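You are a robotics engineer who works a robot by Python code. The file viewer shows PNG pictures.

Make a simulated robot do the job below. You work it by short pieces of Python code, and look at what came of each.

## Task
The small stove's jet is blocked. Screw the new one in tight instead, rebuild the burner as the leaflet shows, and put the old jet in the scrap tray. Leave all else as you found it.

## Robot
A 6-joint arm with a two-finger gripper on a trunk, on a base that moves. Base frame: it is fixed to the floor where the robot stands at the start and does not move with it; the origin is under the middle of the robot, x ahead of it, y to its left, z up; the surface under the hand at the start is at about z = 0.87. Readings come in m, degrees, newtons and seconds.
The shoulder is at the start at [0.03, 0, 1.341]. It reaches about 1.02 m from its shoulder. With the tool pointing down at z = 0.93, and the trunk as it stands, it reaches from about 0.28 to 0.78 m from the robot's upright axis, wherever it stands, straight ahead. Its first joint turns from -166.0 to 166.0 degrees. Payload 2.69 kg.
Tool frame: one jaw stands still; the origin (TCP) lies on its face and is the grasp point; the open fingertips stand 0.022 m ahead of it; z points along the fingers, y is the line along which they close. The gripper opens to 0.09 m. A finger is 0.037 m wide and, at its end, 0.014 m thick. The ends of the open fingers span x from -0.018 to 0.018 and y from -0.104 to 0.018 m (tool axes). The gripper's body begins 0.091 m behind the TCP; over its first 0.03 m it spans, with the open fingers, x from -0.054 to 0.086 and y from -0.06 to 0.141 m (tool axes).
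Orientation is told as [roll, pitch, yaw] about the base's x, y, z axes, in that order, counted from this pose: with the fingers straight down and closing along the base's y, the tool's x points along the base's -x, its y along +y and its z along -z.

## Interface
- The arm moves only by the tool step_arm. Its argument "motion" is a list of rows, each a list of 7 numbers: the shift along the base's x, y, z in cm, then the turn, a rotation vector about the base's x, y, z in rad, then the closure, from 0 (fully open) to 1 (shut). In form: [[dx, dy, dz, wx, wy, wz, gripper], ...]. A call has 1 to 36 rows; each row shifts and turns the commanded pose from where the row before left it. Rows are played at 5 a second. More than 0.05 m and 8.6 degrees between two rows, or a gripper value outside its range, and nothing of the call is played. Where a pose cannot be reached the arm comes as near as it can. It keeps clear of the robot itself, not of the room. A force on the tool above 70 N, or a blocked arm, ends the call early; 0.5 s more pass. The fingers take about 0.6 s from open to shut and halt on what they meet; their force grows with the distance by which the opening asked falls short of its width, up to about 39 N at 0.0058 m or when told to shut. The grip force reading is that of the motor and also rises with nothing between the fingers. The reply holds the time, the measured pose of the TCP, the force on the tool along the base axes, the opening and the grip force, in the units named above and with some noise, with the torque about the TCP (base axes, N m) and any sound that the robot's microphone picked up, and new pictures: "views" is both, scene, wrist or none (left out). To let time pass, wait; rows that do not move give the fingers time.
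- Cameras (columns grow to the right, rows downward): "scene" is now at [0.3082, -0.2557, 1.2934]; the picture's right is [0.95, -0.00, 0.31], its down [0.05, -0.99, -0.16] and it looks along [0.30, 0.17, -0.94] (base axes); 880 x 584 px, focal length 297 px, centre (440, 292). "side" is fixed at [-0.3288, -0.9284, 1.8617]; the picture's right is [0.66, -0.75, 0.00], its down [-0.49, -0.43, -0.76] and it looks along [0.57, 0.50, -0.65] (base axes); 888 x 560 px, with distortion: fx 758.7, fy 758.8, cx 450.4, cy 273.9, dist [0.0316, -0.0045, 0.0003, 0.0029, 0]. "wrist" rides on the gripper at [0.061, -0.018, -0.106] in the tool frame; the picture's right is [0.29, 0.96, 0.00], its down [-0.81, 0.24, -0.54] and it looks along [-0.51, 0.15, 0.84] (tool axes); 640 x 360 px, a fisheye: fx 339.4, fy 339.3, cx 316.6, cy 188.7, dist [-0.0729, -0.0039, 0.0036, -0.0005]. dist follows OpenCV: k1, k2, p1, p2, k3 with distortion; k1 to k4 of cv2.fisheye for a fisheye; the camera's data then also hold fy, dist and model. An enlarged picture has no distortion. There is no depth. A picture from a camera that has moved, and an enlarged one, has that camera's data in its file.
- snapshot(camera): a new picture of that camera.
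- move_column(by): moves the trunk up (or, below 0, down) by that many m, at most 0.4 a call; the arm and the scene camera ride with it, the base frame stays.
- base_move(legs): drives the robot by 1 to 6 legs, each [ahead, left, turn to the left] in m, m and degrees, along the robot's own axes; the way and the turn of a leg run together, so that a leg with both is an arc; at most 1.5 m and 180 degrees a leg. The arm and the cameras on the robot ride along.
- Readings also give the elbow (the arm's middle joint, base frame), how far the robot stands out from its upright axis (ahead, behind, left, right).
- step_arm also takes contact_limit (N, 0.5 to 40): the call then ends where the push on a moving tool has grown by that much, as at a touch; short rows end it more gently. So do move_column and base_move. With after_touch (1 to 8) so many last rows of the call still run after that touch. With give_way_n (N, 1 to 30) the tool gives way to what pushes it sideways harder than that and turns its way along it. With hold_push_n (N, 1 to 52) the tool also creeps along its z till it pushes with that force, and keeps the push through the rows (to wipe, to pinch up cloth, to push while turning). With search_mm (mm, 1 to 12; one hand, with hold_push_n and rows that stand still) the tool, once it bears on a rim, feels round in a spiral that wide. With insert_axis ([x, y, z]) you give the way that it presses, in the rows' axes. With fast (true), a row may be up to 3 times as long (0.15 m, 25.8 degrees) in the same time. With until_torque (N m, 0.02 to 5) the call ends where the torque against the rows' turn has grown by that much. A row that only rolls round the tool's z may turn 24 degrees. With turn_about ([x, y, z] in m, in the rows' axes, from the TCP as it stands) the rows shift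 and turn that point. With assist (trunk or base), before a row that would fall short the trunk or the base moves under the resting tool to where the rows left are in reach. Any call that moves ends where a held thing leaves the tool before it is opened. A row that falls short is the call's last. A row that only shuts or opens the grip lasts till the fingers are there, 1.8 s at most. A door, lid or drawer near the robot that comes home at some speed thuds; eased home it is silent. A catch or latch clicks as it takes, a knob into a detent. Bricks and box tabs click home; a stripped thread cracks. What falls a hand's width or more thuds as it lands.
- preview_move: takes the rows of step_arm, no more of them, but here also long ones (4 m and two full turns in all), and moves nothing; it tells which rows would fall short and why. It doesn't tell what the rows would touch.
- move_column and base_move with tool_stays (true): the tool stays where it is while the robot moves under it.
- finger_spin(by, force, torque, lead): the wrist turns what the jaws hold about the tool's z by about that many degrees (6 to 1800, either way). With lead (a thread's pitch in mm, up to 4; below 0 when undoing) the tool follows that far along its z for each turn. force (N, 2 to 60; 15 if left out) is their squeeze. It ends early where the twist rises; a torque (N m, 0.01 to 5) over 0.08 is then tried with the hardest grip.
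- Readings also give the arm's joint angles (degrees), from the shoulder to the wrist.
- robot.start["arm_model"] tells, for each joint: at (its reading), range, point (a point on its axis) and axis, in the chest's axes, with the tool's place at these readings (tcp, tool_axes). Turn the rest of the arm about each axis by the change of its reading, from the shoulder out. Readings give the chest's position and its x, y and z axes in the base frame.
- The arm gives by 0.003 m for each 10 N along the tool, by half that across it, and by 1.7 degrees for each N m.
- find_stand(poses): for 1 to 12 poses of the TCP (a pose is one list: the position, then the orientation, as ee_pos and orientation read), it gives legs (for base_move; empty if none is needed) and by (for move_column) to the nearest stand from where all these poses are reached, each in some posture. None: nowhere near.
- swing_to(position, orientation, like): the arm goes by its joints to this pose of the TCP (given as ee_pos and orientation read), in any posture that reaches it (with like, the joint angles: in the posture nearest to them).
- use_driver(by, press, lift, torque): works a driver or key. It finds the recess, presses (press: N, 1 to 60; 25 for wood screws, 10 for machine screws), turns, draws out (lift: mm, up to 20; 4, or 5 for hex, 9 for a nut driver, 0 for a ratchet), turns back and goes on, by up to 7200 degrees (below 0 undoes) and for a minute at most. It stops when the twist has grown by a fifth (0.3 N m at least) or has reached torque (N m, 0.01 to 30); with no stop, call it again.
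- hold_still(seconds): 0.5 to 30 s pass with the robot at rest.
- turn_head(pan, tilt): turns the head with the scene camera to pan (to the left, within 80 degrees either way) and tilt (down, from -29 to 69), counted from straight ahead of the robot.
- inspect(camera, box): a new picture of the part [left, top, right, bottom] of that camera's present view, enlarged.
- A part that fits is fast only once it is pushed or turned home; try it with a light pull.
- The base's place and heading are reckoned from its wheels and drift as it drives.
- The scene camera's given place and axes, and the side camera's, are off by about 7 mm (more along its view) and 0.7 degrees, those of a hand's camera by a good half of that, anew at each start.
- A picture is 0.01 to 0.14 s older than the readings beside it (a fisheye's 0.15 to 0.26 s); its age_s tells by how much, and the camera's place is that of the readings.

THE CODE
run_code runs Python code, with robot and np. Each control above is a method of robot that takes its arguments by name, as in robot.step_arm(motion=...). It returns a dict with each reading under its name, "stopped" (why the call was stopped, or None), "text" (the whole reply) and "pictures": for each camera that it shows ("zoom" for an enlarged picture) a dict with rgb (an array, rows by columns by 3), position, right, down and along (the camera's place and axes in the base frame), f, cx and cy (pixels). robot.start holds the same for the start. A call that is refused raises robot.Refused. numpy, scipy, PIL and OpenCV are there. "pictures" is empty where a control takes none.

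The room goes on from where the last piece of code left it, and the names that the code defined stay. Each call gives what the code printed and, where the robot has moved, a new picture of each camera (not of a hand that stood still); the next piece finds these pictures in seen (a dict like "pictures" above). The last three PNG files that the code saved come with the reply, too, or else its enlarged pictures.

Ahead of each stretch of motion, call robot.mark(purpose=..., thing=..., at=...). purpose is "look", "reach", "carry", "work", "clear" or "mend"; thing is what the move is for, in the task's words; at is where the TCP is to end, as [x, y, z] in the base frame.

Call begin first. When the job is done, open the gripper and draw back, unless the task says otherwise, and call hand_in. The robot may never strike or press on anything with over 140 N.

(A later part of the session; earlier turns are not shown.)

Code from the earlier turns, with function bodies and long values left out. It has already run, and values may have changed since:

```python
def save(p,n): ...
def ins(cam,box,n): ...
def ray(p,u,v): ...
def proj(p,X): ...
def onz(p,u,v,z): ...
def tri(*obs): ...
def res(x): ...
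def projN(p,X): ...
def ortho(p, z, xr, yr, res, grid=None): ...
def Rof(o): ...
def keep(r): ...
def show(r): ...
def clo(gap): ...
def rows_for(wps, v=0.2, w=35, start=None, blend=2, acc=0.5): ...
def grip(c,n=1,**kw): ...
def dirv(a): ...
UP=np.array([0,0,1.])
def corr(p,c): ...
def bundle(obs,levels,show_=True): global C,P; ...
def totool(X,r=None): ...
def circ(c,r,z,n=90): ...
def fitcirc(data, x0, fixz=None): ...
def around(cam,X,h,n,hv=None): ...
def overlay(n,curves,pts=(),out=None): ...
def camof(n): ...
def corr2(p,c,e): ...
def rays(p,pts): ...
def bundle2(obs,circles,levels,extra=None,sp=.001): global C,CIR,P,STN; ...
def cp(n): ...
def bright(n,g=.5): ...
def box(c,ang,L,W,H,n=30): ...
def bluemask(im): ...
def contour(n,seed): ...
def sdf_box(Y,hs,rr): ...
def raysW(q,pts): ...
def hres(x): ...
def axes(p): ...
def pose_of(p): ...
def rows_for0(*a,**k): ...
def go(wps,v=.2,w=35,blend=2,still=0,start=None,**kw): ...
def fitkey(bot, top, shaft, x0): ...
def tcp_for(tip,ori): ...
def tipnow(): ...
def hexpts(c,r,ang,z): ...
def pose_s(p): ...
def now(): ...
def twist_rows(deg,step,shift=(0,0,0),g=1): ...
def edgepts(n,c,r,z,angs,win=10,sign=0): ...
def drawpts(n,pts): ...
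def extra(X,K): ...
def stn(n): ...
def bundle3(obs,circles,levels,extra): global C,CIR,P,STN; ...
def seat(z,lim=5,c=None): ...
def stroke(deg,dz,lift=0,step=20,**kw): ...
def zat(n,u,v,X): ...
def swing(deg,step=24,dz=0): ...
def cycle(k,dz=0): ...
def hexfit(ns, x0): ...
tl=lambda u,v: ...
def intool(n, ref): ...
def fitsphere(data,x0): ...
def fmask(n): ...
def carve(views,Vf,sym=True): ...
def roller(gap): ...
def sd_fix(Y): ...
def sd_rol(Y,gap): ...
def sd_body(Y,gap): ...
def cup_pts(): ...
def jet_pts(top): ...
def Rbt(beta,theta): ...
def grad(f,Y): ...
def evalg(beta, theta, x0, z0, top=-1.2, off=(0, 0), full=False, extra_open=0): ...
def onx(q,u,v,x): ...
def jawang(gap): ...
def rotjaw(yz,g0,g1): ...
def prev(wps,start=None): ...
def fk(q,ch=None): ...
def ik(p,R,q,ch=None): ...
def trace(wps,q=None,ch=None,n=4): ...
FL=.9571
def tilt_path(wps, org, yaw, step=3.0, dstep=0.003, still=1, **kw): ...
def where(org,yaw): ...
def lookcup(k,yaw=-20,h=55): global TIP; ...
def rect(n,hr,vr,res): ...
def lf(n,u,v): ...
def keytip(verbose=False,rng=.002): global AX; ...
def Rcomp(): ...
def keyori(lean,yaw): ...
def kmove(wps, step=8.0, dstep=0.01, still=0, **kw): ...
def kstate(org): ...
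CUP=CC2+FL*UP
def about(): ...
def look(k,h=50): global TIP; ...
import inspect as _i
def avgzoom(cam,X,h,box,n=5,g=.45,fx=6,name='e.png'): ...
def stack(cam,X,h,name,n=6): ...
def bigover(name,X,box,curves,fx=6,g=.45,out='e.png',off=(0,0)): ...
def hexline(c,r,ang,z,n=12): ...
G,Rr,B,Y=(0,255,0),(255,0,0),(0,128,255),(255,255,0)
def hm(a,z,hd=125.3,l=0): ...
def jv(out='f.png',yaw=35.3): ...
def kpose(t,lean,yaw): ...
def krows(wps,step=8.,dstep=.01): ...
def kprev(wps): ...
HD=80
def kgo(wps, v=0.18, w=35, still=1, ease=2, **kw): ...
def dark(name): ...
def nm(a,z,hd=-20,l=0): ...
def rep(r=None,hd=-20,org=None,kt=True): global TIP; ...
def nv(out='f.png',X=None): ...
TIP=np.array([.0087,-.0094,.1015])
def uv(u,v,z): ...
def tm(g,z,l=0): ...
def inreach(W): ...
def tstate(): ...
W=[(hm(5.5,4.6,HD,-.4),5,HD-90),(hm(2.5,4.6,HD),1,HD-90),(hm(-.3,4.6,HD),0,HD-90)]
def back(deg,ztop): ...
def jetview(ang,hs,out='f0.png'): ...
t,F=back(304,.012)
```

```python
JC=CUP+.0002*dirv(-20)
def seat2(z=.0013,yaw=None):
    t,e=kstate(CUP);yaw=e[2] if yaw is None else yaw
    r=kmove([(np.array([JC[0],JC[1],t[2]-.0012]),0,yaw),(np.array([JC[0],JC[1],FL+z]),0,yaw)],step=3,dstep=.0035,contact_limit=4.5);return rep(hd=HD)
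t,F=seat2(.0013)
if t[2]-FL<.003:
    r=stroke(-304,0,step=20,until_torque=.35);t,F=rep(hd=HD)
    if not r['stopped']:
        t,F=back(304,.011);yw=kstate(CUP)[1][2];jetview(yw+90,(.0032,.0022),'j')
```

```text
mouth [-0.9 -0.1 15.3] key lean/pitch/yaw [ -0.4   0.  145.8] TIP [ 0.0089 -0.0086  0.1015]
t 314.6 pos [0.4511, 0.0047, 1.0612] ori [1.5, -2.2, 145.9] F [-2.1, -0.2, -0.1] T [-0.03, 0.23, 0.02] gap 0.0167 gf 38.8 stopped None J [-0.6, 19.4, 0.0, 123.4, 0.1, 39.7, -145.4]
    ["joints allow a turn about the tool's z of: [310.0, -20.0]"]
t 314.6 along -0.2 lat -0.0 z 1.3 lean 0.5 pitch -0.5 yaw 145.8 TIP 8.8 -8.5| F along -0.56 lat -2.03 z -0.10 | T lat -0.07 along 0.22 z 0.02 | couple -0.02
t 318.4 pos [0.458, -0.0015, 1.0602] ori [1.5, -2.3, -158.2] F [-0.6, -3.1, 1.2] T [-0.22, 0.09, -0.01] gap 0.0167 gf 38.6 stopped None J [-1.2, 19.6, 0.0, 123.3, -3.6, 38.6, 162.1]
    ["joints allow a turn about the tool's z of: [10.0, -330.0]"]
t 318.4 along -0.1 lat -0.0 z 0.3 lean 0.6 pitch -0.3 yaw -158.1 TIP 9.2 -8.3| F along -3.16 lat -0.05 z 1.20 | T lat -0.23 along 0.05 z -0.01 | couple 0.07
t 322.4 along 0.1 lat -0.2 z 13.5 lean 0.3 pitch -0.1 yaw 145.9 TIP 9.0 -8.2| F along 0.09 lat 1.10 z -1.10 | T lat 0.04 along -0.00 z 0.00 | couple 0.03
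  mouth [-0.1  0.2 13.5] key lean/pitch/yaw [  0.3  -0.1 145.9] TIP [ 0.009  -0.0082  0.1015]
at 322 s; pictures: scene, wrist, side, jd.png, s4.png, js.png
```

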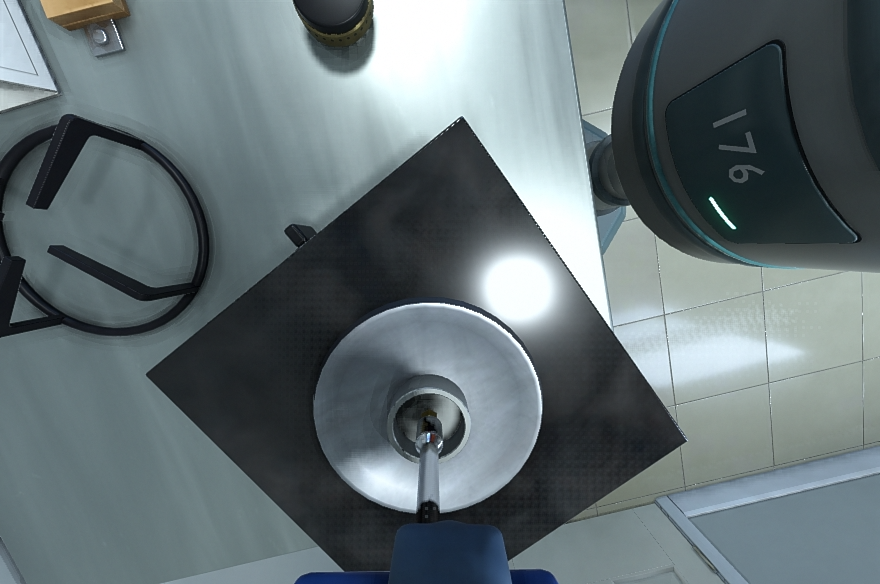

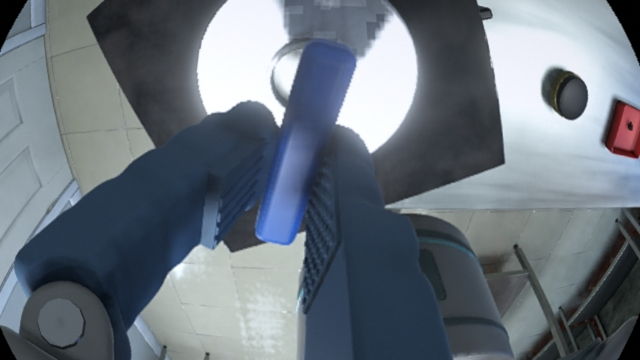

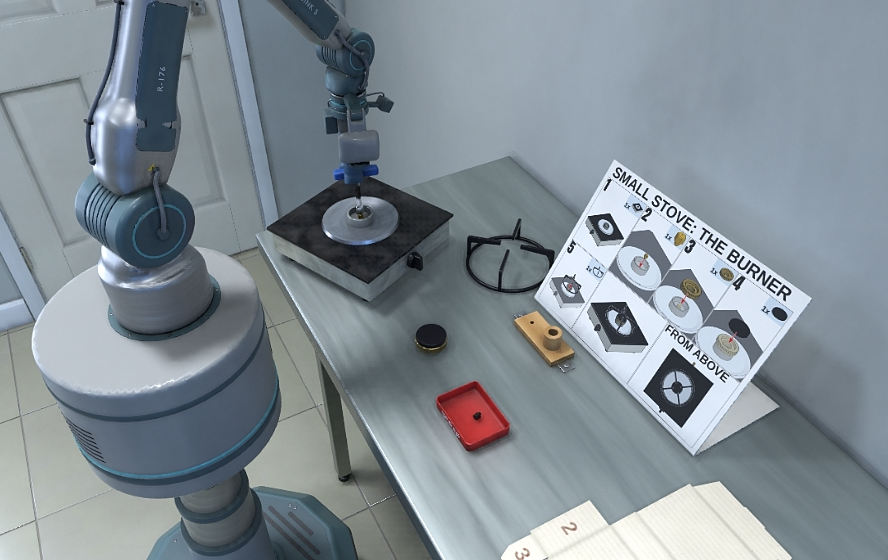

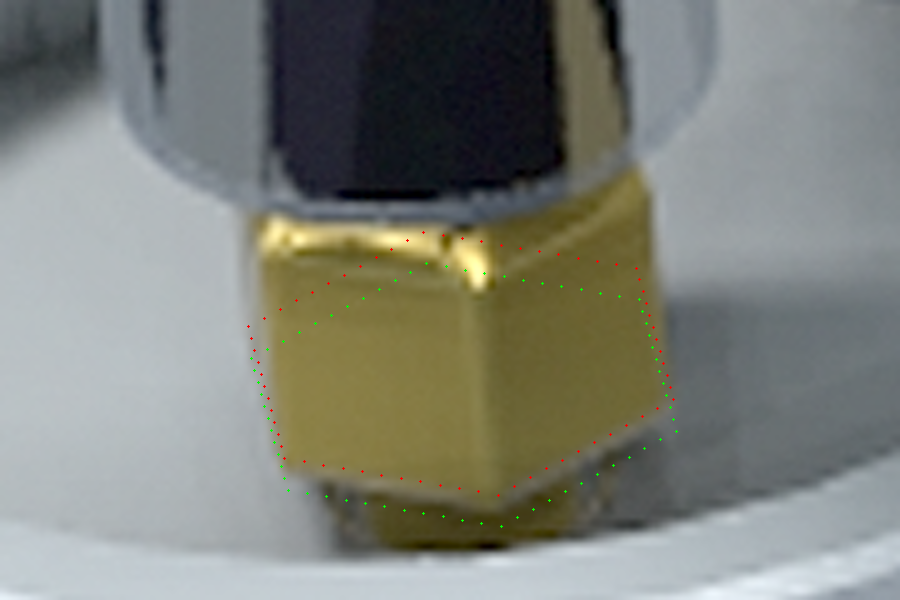

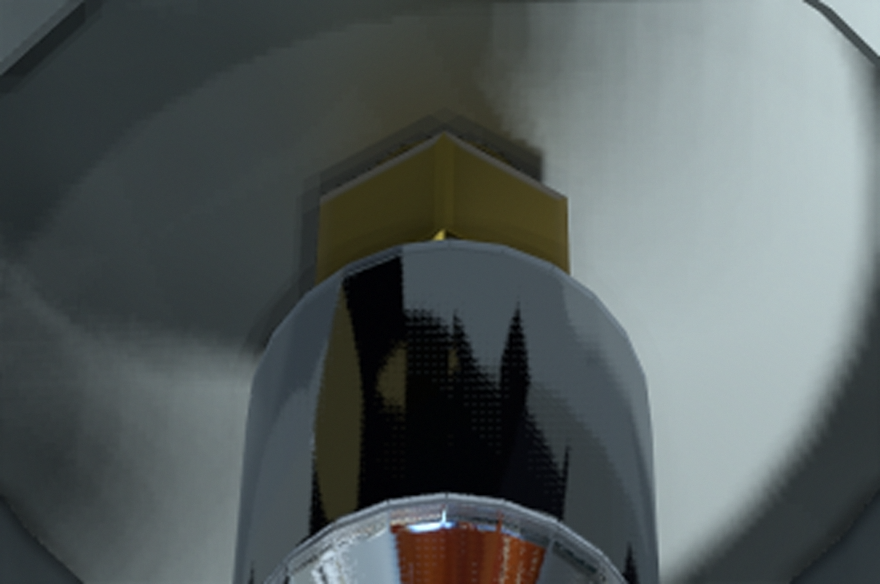

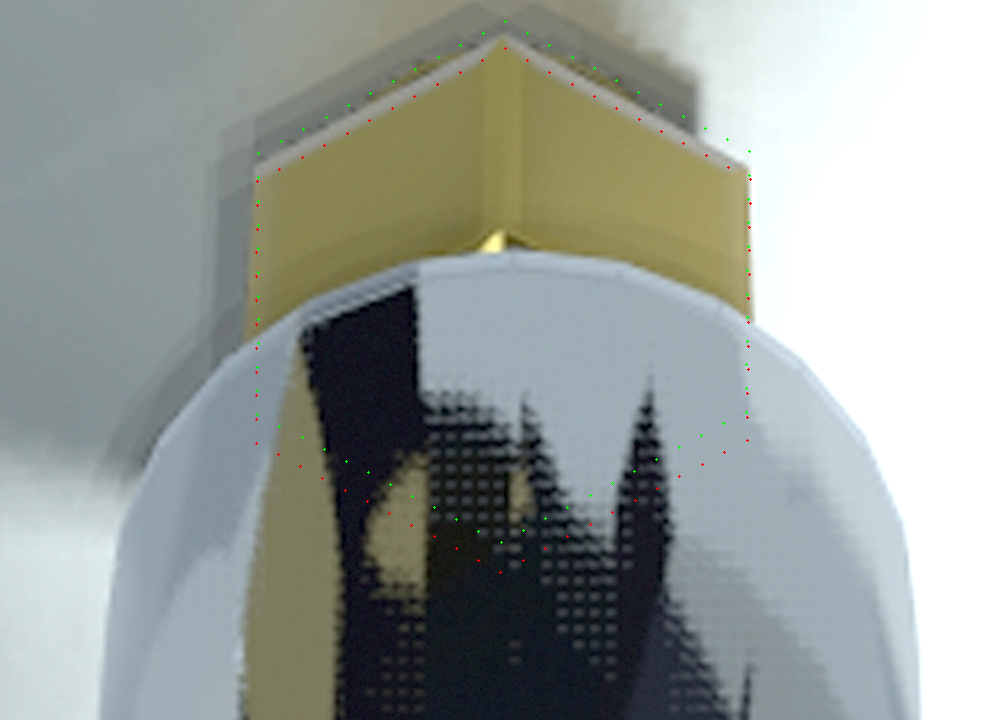

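```python
def about():
    p,o=now();return (Rof(o)@TIP).tolist()
JC=CUP.copy()
def seat3(z=.0016):
    t=tipnow();d_=np.array([JC[0],JC[1],FL+z])-t;d_[:2]*=.8;n=3
    rows=[[d_[0]*100,d_[1]*100,-.1,0,0,0,1]]+[[0,0,(d_[2]*100+.1)/n,0,0,0,1]]*n
    r=keep(robot.step_arm(motion=rows,contact_limit=5));return rep(hd=HD)
for k,zt in enumerate((.0102,.0094)):
    t,F=seat3()
    if t[2]-FL>.0032:print('not seated');break
    r=stroke(-304,0,step=22,until_torque=.35);t,F=rep(hd=HD)
    if r['stopped']:break
    t,F=back(304,zt+.0005)
else:
    yw=kstate(CUP)[1][2];jetview(yw+90,(.0016,.0006),'j')
```

```text
t 323.5 along -0.3 lat -0.1 z 1.7 lean 0.2 pitch -0.5 yaw 145.8 TIP 8.8 -8.3| F along 0.47 lat -2.52 z -1.30 | T lat 0.09 along 0.16 z 0.00 | couple 0.05
t 326.9 pos [0.458, -0.0002, 1.0626] ori [1.4, -2.3, -158.1] F [0.5, -2.5, -2.4] T [-0.22, 0.0, -0.01] gap 0.0167 gf 39.0 stopped None J [-1.1, 19.4, 0.0, 123.2, -3.3, 38.9, 161.8]
    ["joints allow a turn about the tool's z of: [10.0, -330.0]"]
t 326.9 along -0.1 lat -0.0 z 2.3 lean 0.7 pitch -0.2 yaw -158.2 TIP 9.1 -8.0| F along -2.38 lat 0.93 z -2.40 | T lat -0.22 along -0.04 z -0.01 | couple 0.04
t 330.7 along 0.5 lat 2.2 z 14.1 lean 0.6 pitch -0.2 yaw 145.7 TIP 8.9 -8.1| F along 0.30 lat -0.05 z -1.80 | T lat 0.02 along -0.01 z -0.01 | couple -0.01
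t 331.8 along -0.1 lat -0.2 z 2.5 lean 0.5 pitch -0.3 yaw 146.1 TIP 8.9 -8.2| F along -0.17 lat -0.98 z -1.50 | T lat 0.01 along 0.01 z 0.01 | couple 0.03
t 335.3 pos [0.457, -0.0012, 1.0616] ori [1.3, -1.8, -158.4] F [2.2, -2.6, 0.7] T [-0.29, -0.18, -0.03] gap 0.0167 gf 39.4 stopped None J [-1.0, 19.2, 0.0, 123.7, -3.1, 38.2, 161.9]
    ["joints allow a turn about the tool's z of: [10.0, -330.0]"]
t 335.3 along -0.1 lat 0.0 z 1.4 lean 0.9 pitch 0.1 yaw -158.4 TIP 9.1 -7.6| F along -2.18 lat 2.62 z 0.70 | T lat -0.25 along -0.23 z -0.03 | couple -0.04
t 339.1 along 0.7 lat -0.3 z 12.5 lean 0.6 pitch 0.1 yaw 145.7 TIP 8.7 -7.7| F along 0.95 lat -0.37 z -1.10 | T lat -0.01 along 0.05 z -0.03 | couple -0.10
  mouth [-0.2  0.8 12.5] key lean/pitch/yaw [  0.6   0.1 145.7] TIP [ 0.0087 -0.0077  0.1015]
at 339 s; pictures: scene, wrist, side, jd.png, s4.png, js.png
```

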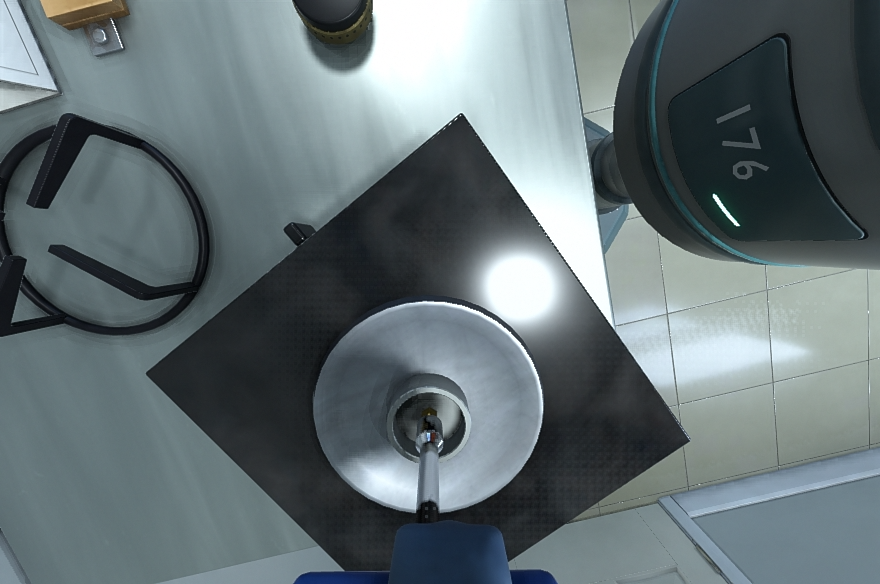

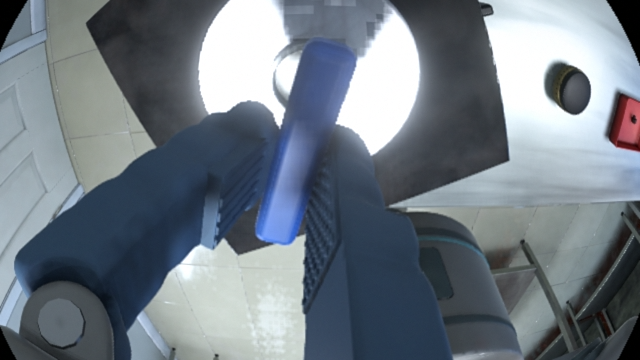

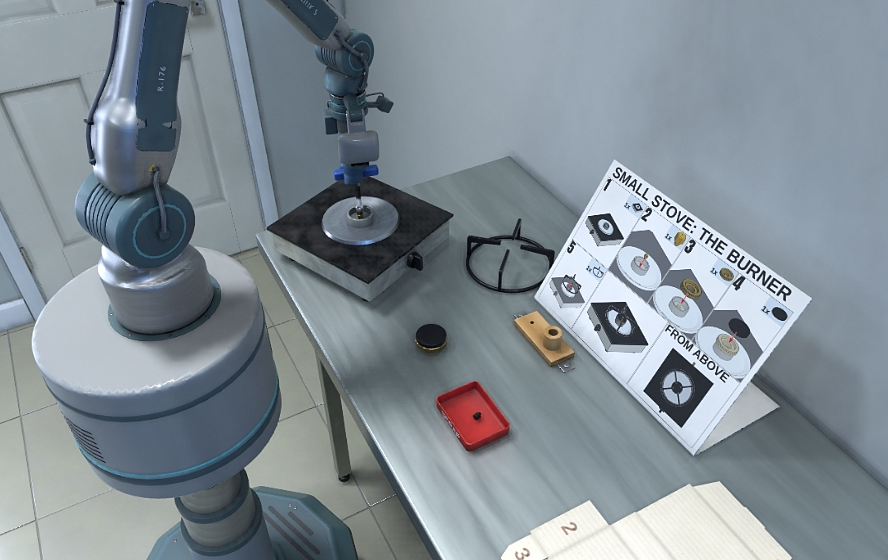

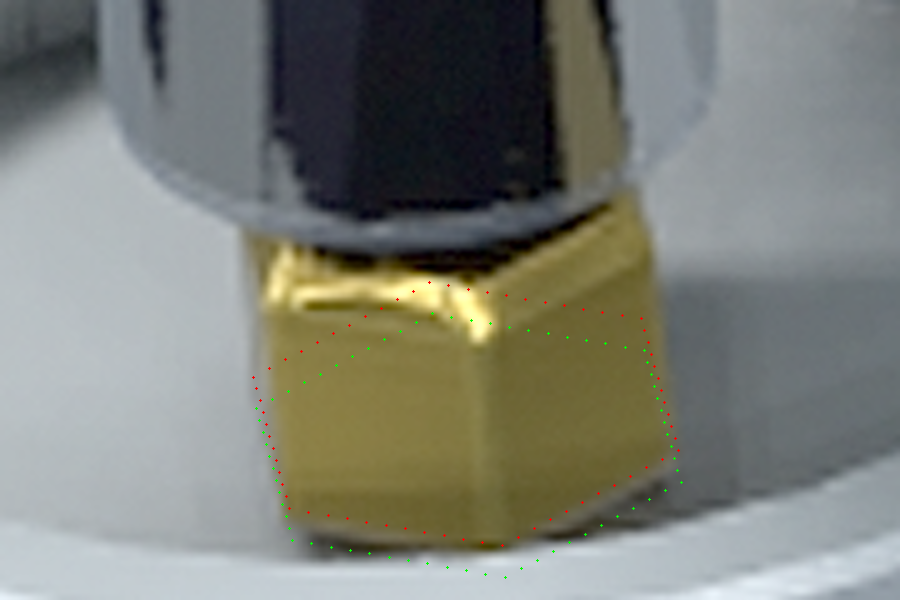

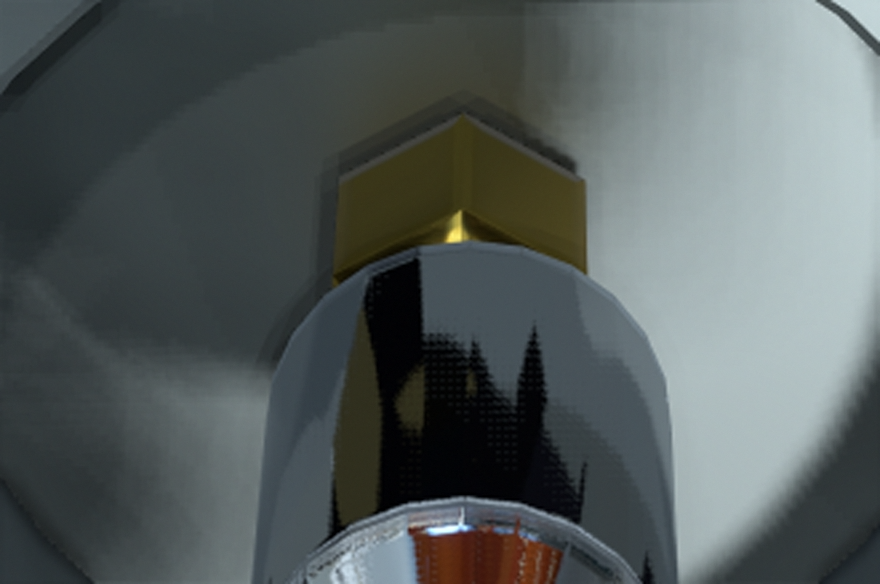

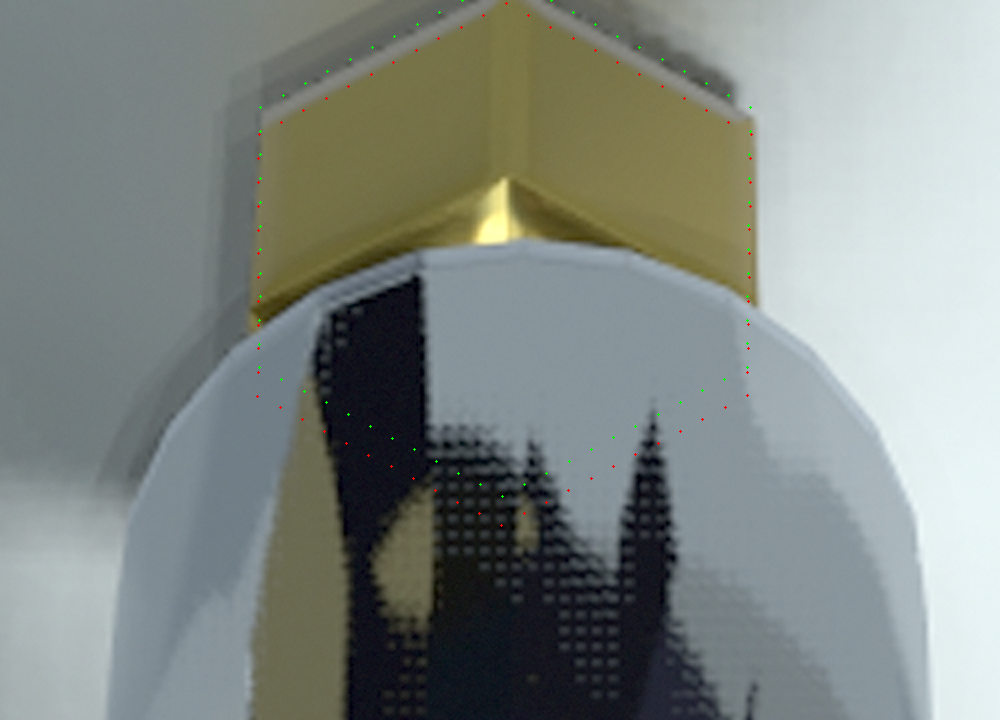

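```python
t,F=seat3(.0014)
if t[2]-FL<.003:
    ang=[10]+[22]*9+[14,12]+[10]*7
    rows=[[0,0,0,0,0,-np.radians(a),1] for a in ang]
    r=keep(robot.step_arm(motion=rows,turn_about=about(),fast=True,until_torque=.25));show(r);t,F=rep(hd=HD)
    if not r['stopped']:
        t,F=back(304,.0088);yw=kstate(CUP)[1][2];jetview(yw+90,(.0008,0),'j')
```

```text
t 340.2 along -0.3 lat 0.0 z 0.4 lean 0.9 pitch -0.3 yaw 145.8 TIP 8.7 -7.6| F along 0.21 lat -1.66 z 0.10 | T lat -0.03 along 0.19 z 0.00 | couple -0.06
t 344.4 pos [0.4557, -0.0003, 1.0621] ori [1.6, -1.4, -158.1] F [1.6, -2.3, -0.7] T [-0.2, -0.16, -0.02] gap 0.0167 gf 39.1 stopped None J [-1.1, 18.9, 0.0, 124.1, -3.3, 37.6, 161.8]
    ["joints allow a turn about the tool's z of: [10.0, -330.0]"]
t 344.4 along -0.1 lat 0.0 z 1.7 lean 1.2 pitch 0.6 yaw -158.1 TIP 9.1 -7.4| F along -1.99 lat 1.98 z -0.70 | T lat -0.17 along -0.19 z -0.02 | couple 0.03
t 348.4 along 0.6 lat 0.4 z 11.6 lean 0.6 pitch 0.0 yaw 145.7 TIP 8.8 -7.6| F along 0.17 lat 0.38 z -0.10 | T lat -0.00 along 0.01 z 0.00 | couple -0.02
  mouth [ 0.5  0.5 11.6] key lean/pitch/yaw [  0.6   0.  145.7] TIP [ 0.0088 -0.0076  0.1015]
at 348 s; pictures: scene, wrist, side, jd.png, s4.png, js.png
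```

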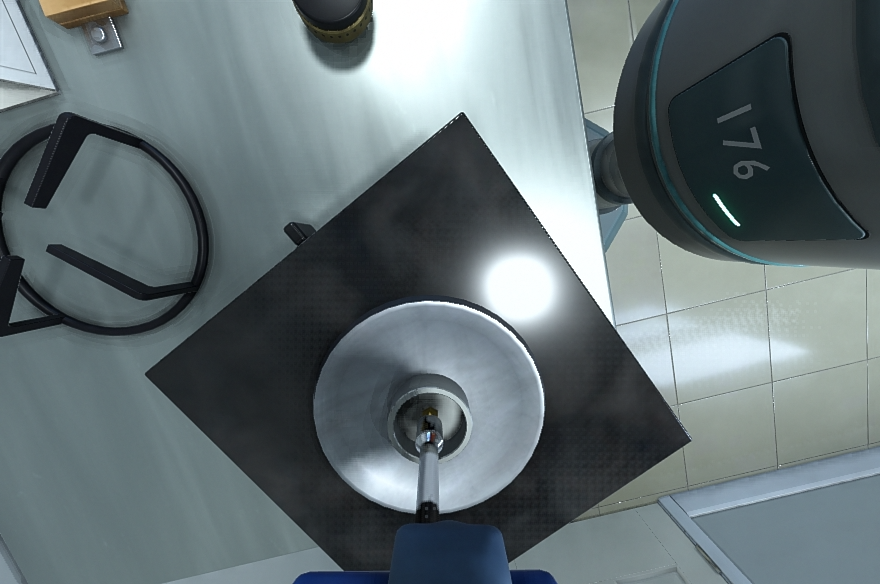

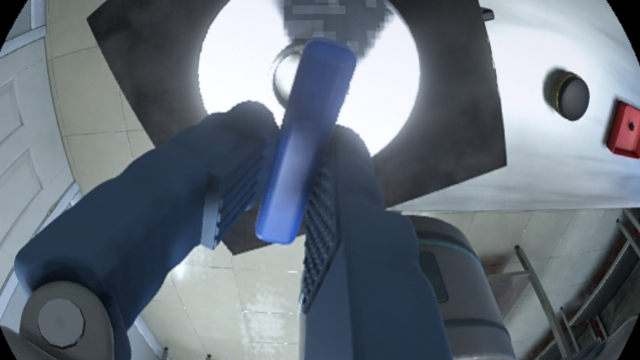

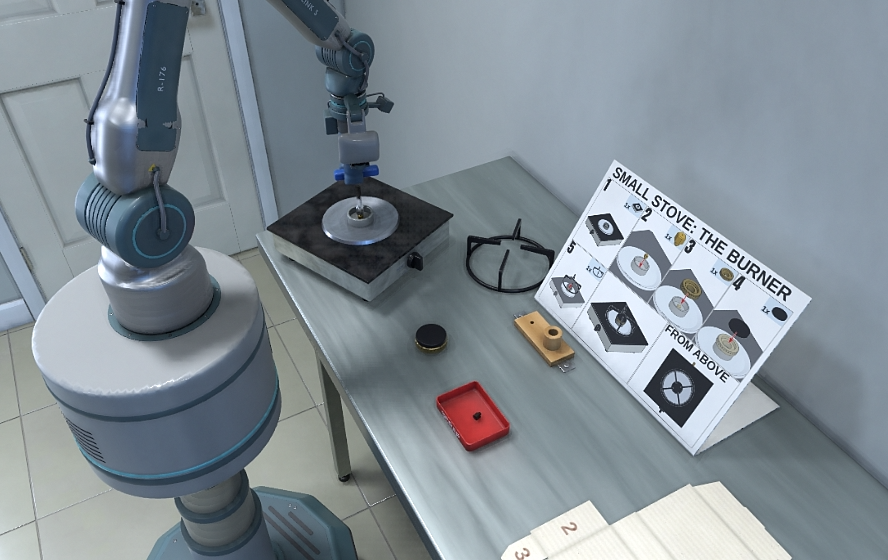

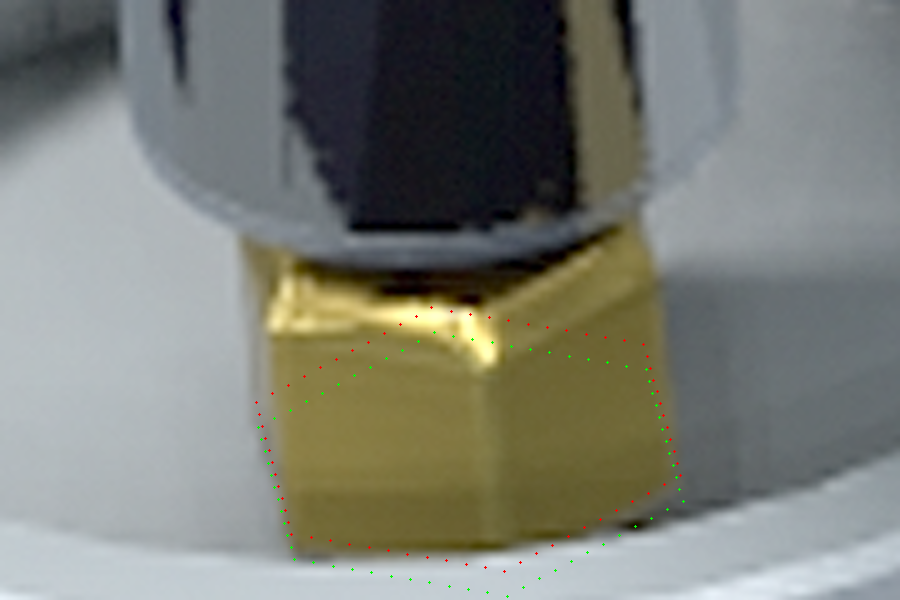

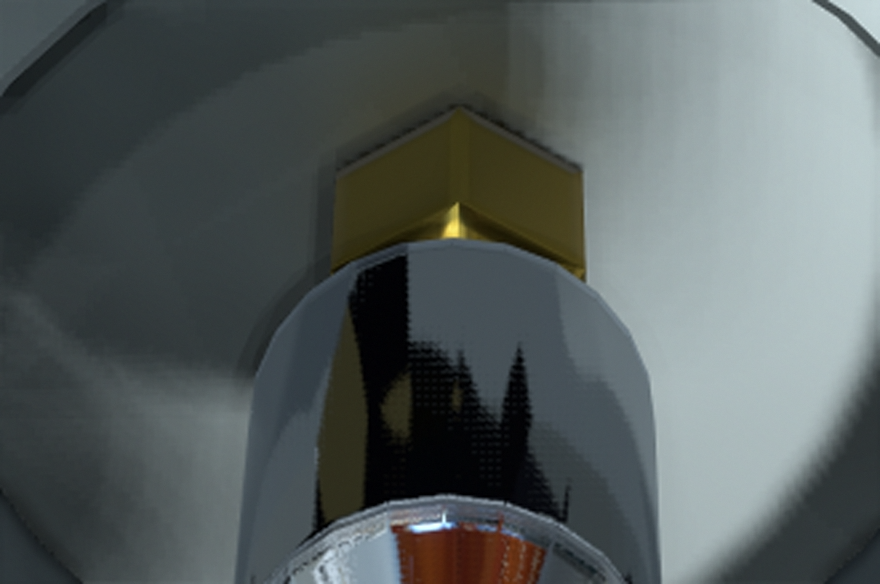

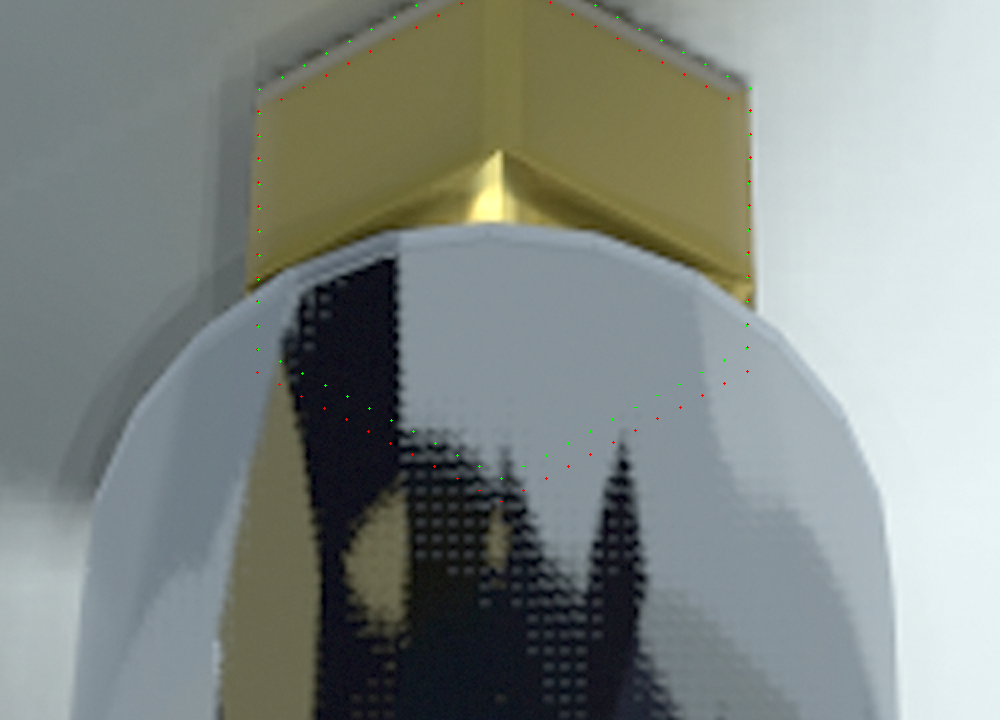

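```python
t,F=seat3(.0012)
if t[2]-FL<.0028:
    rows=[[0,0,0,0,0,-np.radians(6),1]]*36
    r=keep(robot.step_arm(motion=rows,turn_about=about(),until_torque=.35));show(r);t,F=rep(hd=HD)
```

```text
t 349.5 along -0.5 lat -0.2 z 1.3 lean 0.4 pitch -0.0 yaw 145.6 TIP 8.8 -7.6| F along 0.21 lat 0.06 z -1.60 | T lat 0.03 along -0.00 z -0.01 | couple 0.01
t 353.3 pos [0.4581, 0.0144, 1.0615] ori [1.5, -1.7, 56.2] F [-0.7, 1.4, 1.0] T [0.1, 0.07, 0.03] gap 0.0167 gf 38.6 stopped stopped in row 16: the torque grew by the amount asked; the commanded pose is now the measured one J [-0.9, 19.1, 0.0, 123.9, 3.7, 37.3, -58.3]
    ["joints allow a turn about the tool's z of: [230.0, -110.0]", 'stopped in row 16: the torque grew by the amount asked; the commanded pose is now the measured one']
t 353.3 along 0.2 lat -0.7 z 1.6 lean 1.8 pitch 0.0 yaw 56.2 TIP 8.6 -6.4| F along 1.26 lat -0.93 z 1.00 | T lat 0.09 along 0.09 z 0.03 | couple -0.03
at 353 s; pictures: scene, wrist, side, 1376_zoom.png, 1380_zoom.png
```

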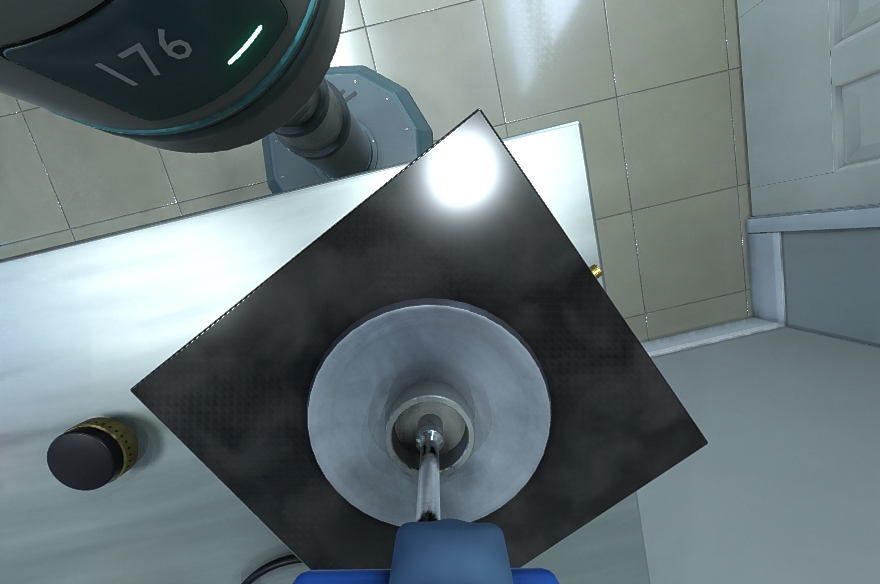

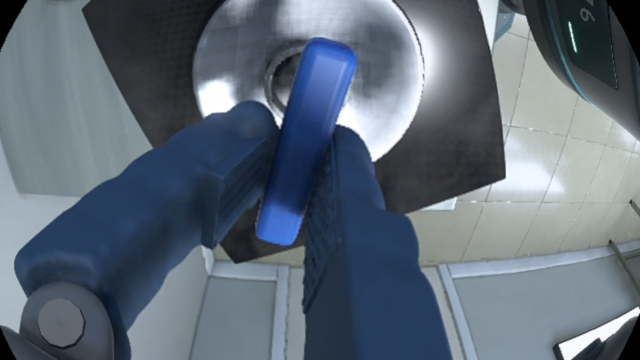

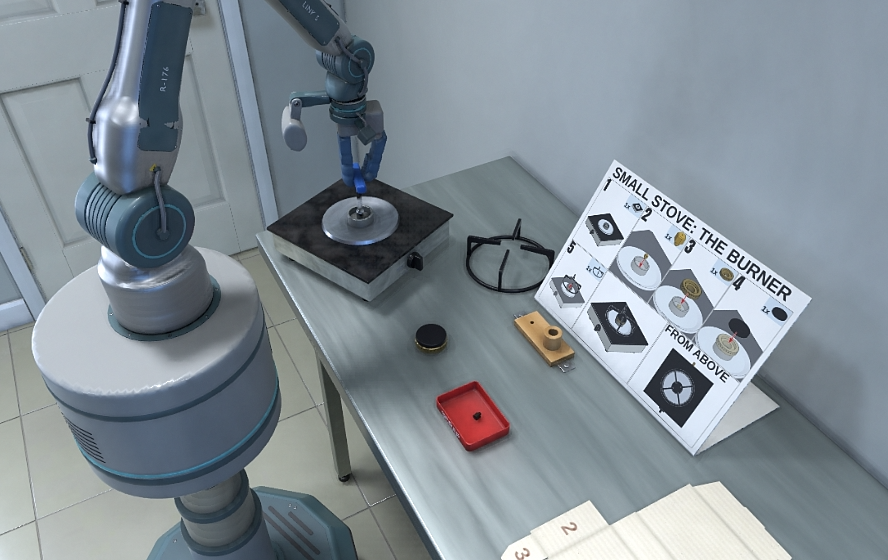

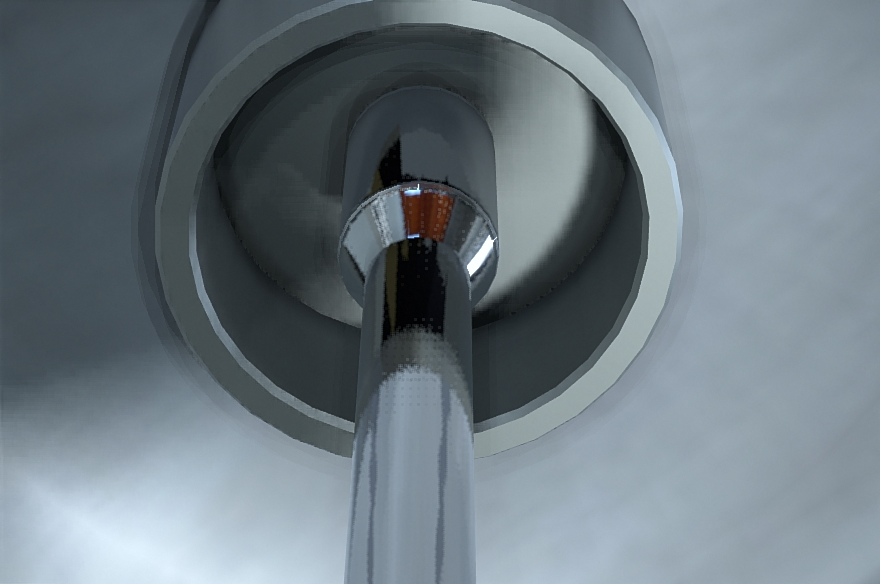

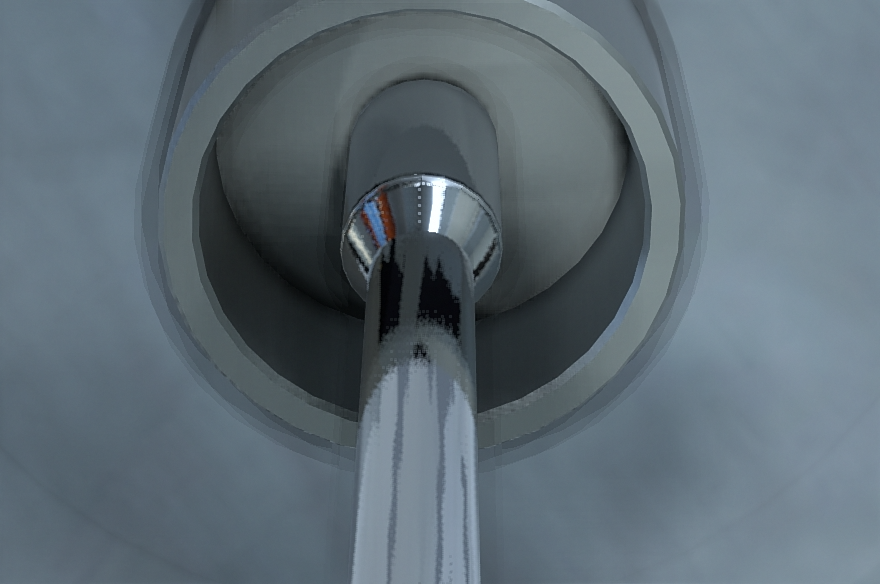

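```python
curve=[]
for k in range(8):
    r=keep(robot.step_arm(motion=[[0,0,0,0,0,-np.radians(1.5),1]]*2+[[0]*6+[1]]*2,turn_about=about()))
    p,o=now();curve.append((o[2],r['wrist_torque'][2],r['finger_gap']));print(np.round(o,1),r['wrist_torque'],r['mean force'],r['finger_gap'],r['stopped'],[l for l in r['text'].split('\n') if 'sound' in l or 'hear' in l or 'crack' in l])
    if r['wrist_torque'][2]>.75 or r['stopped']:break
```

```text
[ 0.9 -1.4 54.1] [-0.15, -0.02, 0.34] [-2.02, 0.36, -0.62] 0.0167 None []
[ 0.9 -1.5 51.5] [-0.15, -0.08, 0.49] [-1.95, 3.25, 0.3] 0.0167 None []
[ 0.7 -1.4 48.6] [-0.05, -0.05, 0.54] [-2.14, 2.44, -2.36] 0.0167 None []
[ 0.9 -1.6 45.5] [-0.08, -0.07, 0.59] [-1.23, 5.18, 0.44] 0.0167 None []
[ 0.9 -1.6 42.7] [0.01, -0.06, 0.72] [-1.76, 5.4, -2.28] 0.0167 None []
[ 0.8 -1.3 41. ] [-0.25, 0.07, 1.4] [-3.64, 5.66, -1.51] 0.0173 None []
at 359 s; pictures: scene, wrist, side
```

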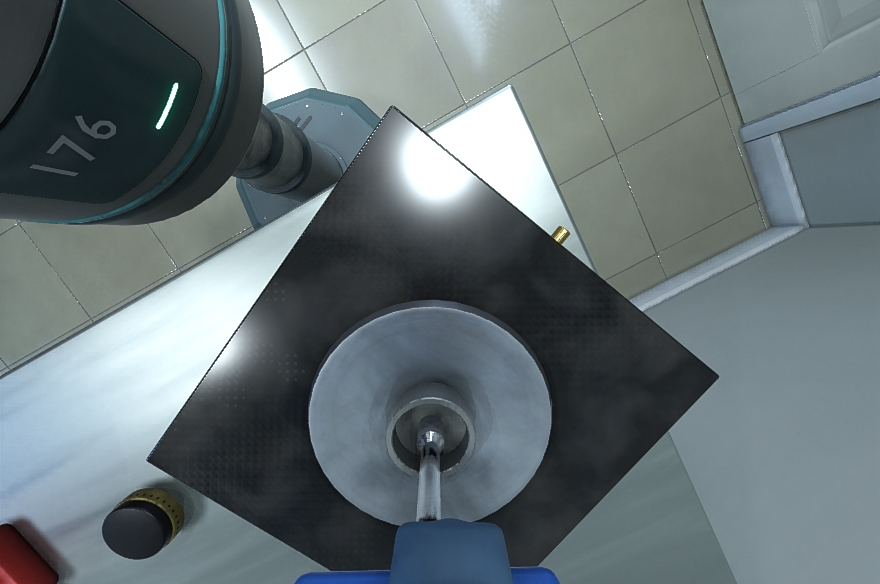

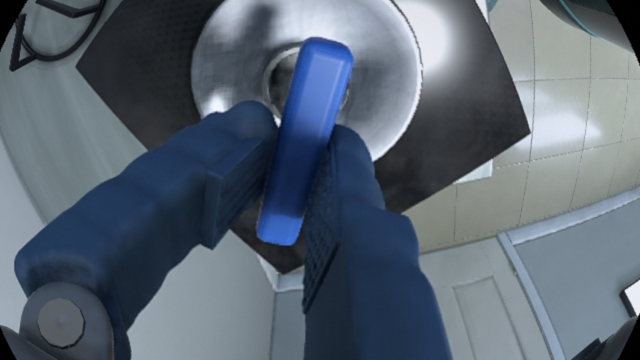

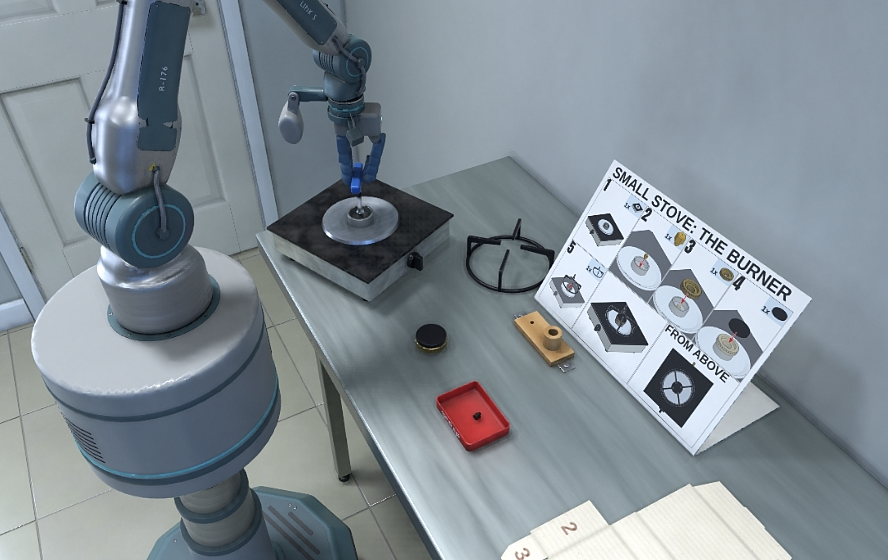

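```python
print(r['text'])
robot.mark(purpose="clear",thing="new jet",at=list(map(float,kpose(CUP+.02*UP,0,46)[0])))
rows=[[0,0,0,0,0,np.radians(3.7),1]]*2+[[0]*6+[1]]+[[0,0,.5,0,0,0,1]]*2+[[0,0,1.0,0,0,0,1]]
r=keep(robot.step_arm(motion=rows,turn_about=about()));t,F=rep(hd=HD)
stack('scene',CUP+.005*UP,14,'s4',n=2);overlay('s4',[hexline(CUP,.00575,47+90,FL),hexline(CUP,.00575,47+90,FL+.0069)],out='o')
stack('side',CUP+.005*UP,4,'d4',n=2);bigover('d4',CUP+.005*UP,(90,60),[(hexline(CUP,.00575,47+90,FL),G),(hexline(CUP,.00575,47+90,FL+.0069),Rr)],fx=5,g=.6,out='f0.png')
```

```text
t: 358.7
ee_pos: [0.4606, 0.0177, 1.0617]
orientation: [0.9, -1.3, 41.0]
wrist_force: [-2.9, 5.5, -1.7]
mean force: [-3.64, 5.66, -1.51]
wrist_torque: [-0.25, 0.07, 1.4]
finger_gap: 0.0173
finger_force: 38.4
joint angles: [-1.3, 19.0, 0.0, 124.1, 2.6, 36.3, -41.8]
elbow: [0.1991, 0.0058, 1.5767]
joints allow a turn about the tool's z of: [210.0, -130.0]
trunk travel left (down, up): [-0.275, 0.265]
robot x, y, heading: [-0.0046, 0.0014, 0.0]
stands out: [0.517, 0.27, 0.27, 0.27]
chest position: [0.0028, 0.0005, 1.2062]
chest axes: [[1.0, 0.0001, -0.002], [-0.0001, 1.0, -0.0009], [0.002, 0.0009, 1.0]]
head pan, tilt: [0.1, 10.1]
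t 360.4 along -1.4 lat -0.1 z 22.2 lean 0.9 pitch -0.1 yaw 45.9 TIP 8.3 -7.2| F along -0.68 lat -0.39 z -0.60 | T lat 0.03 along 0.01 z 0.00 | couple 0.10
at 360 s; pictures: scene, wrist, side, o.png, d4.png, f0.png
```

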